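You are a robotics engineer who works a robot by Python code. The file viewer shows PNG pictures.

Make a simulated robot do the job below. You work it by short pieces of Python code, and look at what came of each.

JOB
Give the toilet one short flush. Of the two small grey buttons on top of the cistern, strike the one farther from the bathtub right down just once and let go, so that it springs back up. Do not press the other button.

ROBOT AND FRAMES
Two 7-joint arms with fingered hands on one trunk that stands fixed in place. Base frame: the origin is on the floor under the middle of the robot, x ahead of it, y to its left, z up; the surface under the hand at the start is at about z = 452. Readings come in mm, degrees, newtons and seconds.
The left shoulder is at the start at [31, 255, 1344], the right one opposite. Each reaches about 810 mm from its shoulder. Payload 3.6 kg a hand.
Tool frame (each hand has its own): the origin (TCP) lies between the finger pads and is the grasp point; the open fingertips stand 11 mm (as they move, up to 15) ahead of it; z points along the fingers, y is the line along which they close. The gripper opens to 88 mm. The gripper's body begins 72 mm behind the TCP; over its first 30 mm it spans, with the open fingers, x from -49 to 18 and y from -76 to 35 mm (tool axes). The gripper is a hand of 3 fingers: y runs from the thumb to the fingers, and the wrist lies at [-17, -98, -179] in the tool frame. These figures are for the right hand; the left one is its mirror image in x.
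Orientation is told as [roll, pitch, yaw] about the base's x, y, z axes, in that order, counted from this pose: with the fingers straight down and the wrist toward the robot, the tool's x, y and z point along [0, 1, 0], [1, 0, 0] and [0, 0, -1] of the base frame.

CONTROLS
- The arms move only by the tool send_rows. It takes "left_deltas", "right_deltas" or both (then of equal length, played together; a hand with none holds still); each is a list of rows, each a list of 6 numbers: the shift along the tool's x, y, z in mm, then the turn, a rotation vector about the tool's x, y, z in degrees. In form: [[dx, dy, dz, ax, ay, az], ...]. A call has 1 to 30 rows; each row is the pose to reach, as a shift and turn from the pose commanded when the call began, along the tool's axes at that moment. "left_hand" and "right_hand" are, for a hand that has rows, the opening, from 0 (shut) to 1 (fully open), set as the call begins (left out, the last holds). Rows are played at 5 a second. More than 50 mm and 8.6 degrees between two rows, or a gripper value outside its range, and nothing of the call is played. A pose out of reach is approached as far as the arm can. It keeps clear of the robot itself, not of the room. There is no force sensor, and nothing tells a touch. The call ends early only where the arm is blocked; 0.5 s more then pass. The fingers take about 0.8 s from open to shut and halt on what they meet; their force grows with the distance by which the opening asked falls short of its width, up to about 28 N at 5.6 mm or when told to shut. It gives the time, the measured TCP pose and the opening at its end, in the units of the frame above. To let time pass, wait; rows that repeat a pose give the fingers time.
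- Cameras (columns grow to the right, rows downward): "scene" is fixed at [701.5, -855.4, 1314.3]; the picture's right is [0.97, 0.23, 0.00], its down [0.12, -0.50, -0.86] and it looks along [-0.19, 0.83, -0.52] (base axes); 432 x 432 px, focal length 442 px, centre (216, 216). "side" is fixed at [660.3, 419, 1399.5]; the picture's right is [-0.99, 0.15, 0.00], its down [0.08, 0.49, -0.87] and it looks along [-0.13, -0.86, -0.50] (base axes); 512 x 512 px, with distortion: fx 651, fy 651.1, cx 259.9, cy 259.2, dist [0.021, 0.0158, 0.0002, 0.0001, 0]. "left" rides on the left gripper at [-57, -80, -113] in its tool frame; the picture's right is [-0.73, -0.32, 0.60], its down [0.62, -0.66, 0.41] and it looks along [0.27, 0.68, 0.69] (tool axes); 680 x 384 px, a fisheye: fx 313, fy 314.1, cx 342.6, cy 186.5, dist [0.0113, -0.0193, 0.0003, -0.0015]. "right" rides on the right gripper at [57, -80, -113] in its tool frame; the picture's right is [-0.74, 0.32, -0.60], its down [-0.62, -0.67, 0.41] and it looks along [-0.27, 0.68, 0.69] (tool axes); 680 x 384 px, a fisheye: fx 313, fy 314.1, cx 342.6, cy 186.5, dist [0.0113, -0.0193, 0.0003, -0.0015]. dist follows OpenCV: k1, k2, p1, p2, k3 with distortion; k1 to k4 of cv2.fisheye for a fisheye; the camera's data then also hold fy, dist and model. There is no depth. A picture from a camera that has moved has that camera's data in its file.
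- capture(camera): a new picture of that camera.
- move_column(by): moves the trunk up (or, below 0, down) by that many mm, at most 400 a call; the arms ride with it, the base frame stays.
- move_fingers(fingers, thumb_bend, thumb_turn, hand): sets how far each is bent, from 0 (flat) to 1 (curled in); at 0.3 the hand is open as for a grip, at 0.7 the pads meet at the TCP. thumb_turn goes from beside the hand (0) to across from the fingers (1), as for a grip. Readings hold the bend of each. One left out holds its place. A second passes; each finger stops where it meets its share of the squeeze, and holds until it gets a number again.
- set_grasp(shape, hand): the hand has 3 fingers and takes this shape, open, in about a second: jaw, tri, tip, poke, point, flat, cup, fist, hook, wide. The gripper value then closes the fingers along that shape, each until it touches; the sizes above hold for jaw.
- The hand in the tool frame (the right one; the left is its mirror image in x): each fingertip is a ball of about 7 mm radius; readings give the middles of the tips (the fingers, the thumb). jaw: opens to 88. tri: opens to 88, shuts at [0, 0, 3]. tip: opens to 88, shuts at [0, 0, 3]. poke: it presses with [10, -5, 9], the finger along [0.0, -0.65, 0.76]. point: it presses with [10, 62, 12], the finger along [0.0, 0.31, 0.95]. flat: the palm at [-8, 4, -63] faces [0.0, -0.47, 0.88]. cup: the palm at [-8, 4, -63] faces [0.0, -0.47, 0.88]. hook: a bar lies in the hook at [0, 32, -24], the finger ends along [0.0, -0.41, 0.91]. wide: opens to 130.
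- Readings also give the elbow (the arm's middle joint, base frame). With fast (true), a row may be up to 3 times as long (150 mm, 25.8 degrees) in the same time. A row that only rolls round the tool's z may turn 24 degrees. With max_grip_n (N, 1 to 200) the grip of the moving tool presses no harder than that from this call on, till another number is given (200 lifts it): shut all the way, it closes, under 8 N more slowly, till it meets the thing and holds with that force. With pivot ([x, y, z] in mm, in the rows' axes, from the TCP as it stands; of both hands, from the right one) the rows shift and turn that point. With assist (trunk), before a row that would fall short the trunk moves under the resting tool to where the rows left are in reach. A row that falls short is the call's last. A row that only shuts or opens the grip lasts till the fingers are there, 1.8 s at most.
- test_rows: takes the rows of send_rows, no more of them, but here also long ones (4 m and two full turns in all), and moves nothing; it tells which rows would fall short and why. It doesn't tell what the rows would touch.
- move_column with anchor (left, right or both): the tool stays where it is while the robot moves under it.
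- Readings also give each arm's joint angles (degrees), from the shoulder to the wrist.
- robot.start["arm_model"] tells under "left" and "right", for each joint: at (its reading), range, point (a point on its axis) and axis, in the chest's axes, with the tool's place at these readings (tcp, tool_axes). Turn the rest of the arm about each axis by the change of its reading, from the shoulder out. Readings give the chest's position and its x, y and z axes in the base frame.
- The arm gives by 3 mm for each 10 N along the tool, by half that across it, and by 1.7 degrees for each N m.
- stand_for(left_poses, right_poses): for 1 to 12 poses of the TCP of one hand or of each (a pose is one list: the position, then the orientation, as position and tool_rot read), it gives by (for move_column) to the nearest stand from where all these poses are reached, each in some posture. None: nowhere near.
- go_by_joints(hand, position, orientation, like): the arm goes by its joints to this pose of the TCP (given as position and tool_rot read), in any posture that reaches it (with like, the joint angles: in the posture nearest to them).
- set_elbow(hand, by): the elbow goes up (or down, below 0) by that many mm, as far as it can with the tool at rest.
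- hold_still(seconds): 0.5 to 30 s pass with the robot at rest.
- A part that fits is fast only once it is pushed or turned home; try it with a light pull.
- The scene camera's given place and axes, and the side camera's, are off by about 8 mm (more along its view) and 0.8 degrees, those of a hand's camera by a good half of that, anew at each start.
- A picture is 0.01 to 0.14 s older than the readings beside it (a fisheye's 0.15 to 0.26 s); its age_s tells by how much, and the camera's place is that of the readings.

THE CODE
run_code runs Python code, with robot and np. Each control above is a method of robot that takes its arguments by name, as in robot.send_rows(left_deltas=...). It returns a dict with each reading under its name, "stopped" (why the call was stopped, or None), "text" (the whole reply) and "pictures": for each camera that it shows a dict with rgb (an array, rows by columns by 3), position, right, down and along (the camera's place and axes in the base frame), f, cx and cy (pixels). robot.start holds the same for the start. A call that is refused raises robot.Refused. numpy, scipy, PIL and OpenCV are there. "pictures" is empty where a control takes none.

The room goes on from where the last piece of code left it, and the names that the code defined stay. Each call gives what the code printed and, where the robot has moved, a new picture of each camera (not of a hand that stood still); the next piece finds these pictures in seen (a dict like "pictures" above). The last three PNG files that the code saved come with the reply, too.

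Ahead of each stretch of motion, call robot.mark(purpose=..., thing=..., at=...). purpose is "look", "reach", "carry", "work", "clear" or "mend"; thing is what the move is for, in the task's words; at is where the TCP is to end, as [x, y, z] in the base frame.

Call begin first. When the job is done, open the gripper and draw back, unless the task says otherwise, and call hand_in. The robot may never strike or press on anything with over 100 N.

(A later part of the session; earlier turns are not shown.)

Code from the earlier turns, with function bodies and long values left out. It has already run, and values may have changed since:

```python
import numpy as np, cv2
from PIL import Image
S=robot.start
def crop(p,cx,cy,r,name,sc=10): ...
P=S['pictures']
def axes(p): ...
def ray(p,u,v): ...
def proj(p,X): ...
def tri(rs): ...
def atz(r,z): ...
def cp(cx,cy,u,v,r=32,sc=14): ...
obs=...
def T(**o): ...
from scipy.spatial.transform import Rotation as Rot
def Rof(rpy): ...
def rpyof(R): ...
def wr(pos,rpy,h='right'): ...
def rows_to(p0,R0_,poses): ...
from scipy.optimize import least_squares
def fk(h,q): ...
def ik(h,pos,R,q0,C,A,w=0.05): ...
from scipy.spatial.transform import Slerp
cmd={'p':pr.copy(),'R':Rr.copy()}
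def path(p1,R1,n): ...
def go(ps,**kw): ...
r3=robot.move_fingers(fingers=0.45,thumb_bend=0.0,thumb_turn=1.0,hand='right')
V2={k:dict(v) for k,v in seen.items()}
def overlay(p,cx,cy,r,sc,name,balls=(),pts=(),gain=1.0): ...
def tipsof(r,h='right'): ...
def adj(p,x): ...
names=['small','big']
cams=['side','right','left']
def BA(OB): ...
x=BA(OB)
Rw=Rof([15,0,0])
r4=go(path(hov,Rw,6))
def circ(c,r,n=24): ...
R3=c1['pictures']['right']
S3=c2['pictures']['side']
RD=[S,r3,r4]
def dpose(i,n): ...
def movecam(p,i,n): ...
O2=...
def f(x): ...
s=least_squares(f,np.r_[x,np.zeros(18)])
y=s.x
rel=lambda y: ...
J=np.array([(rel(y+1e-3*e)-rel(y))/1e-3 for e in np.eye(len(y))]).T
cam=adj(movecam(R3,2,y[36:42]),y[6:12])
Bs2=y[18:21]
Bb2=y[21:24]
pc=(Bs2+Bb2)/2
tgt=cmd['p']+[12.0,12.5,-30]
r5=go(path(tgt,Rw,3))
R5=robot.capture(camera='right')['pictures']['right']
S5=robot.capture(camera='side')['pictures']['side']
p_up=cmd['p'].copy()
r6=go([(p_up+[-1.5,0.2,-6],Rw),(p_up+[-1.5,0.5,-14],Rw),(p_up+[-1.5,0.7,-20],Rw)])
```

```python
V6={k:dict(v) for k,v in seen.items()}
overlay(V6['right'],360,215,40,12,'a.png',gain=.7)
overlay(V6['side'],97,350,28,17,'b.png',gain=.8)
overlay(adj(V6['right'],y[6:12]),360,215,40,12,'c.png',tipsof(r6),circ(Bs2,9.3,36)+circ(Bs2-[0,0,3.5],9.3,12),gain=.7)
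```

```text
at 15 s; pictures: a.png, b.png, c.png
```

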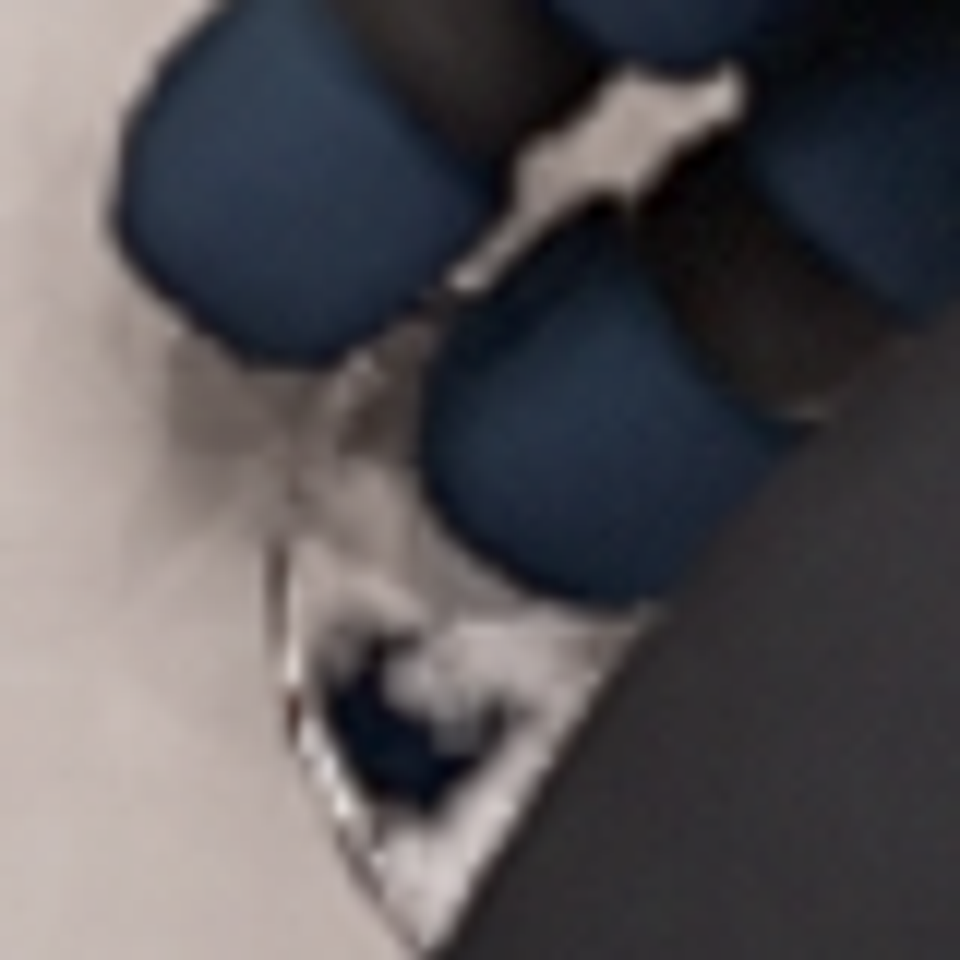

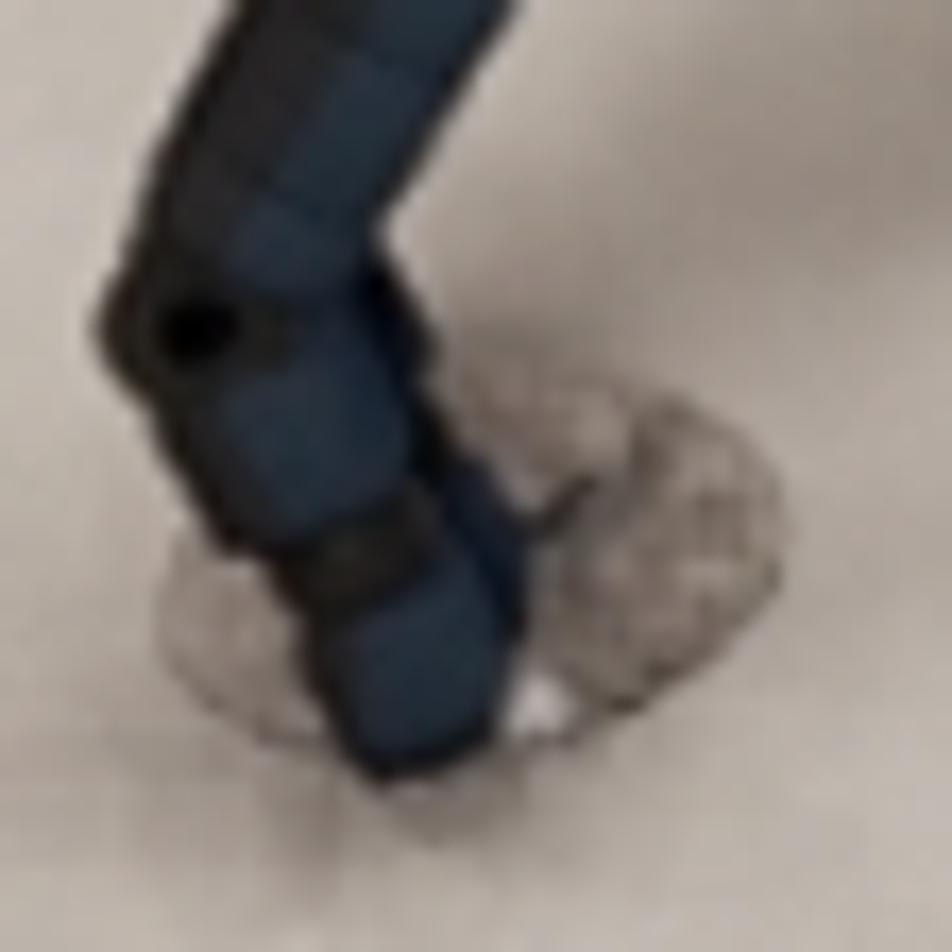

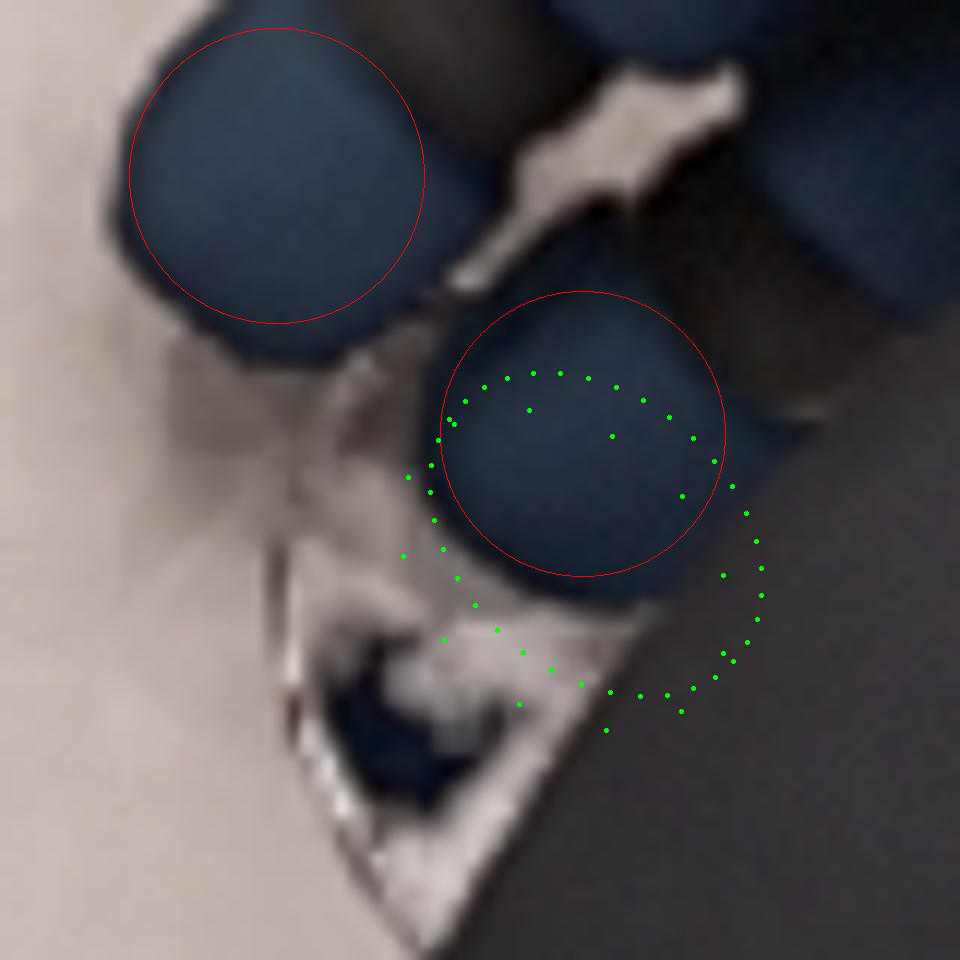

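```python
p_dn=cmd['p'].copy()
end=np.array([610,-350,925.])
robot.mark(purpose='clear',thing='the small grey button farther from the bathtub',at=[610,-350,925])
ps=[(p_dn+[0,0,14],Rw),(p_dn+[0,0,36],Rw)]
a=p_dn+[0,0,36];b=a+[0,0,60];sl=Slerp([0,1],Rot.from_matrix([Rw,Rof([0,0,0])]))
for u in [.22,.44,.64,.81,.93,1.0]:
    ps.append(((1-u)**2*a+2*u*(1-u)*b+u*u*end,sl(u).as_matrix()))
print(np.linalg.norm(np.diff([p for p,_ in ps],axis=0),axis=1).round())
r7=go(ps)
print({k:v for k,v in r7.items() if k in('time_s','right_position','right_tool_rot','right_width','stopped','left_position')})
S7=robot.capture(camera='side')['pictures']['side'];R7=robot.capture(camera='right')['pictures']['right']
im=Image.new('RGB',(1120,560))
for i,p in enumerate([P['side'],S7]):
    im.paste(Image.fromarray(p['rgb']).crop((69,327,125,383)).resize((560,560),Image.BICUBIC),(560*i,0))
im.save('a.png')
u,v=proj(adj(R7,y[6:12]),Bs2)[0];crop(R7,int(u),int(v),32,'b.png',12)
```

```text
[22. 26. 30. 35. 38. 31. 20.]
{'stopped': None, 'time_s': 17.3, 'left_position': [413.0, -29.7, 1078.6], 'right_position': [609.4, -350.3, 925.5], 'right_tool_rot': [0.0, -0.2, -0.2], 'right_width': 88.1}
at 17 s; pictures: scene, right, side, a.png, b.png
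```

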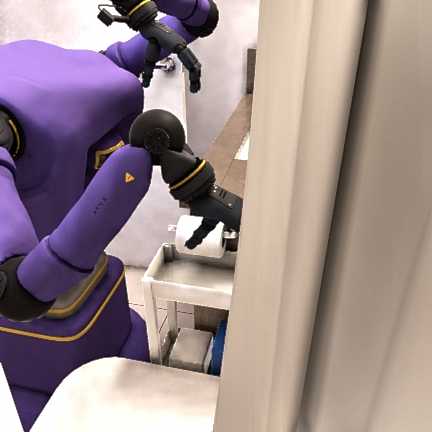

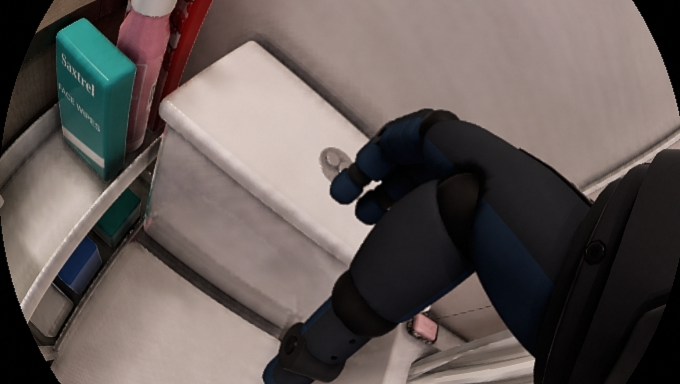

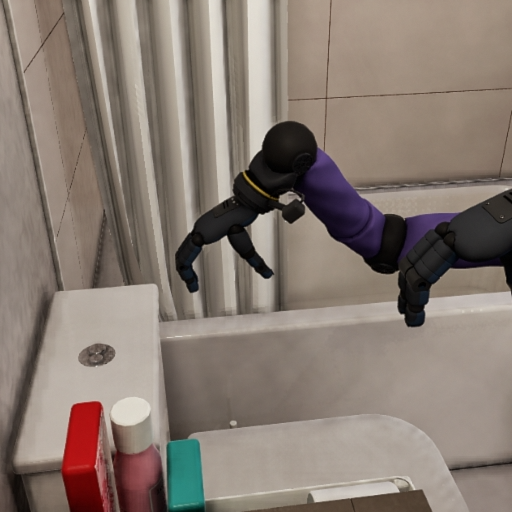

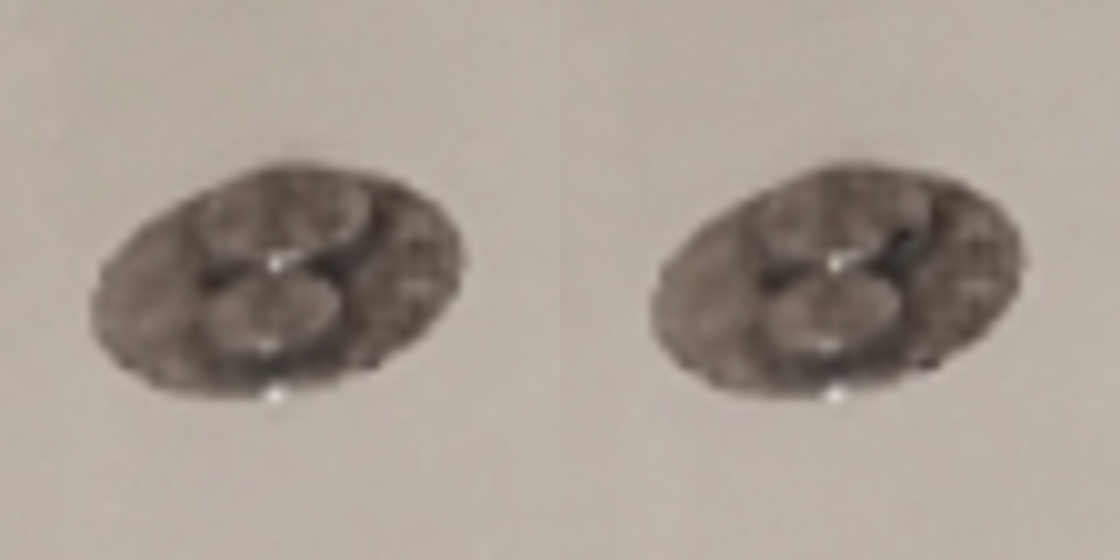

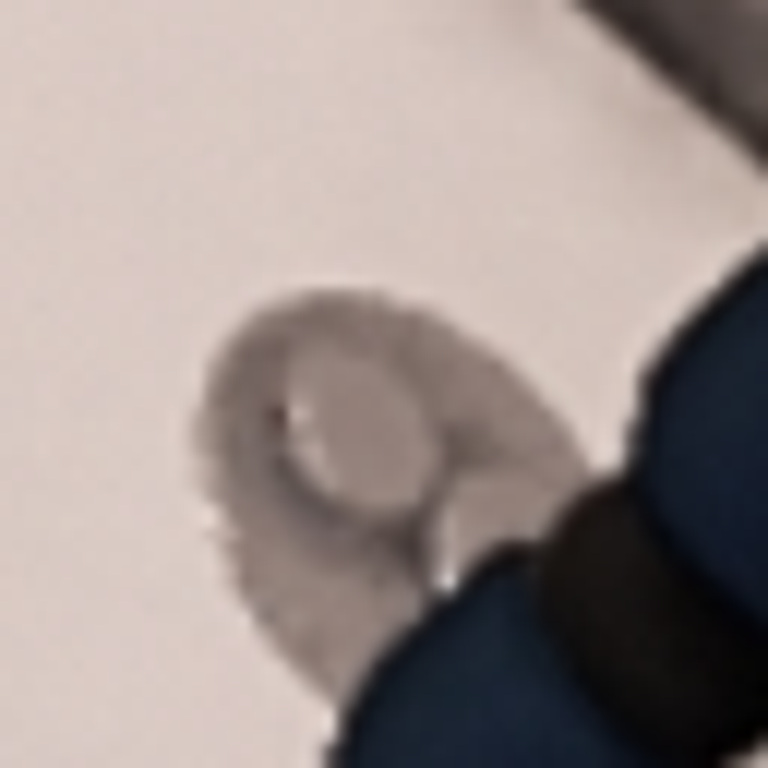

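Request:
hand_in()

```text
Handed in.
```

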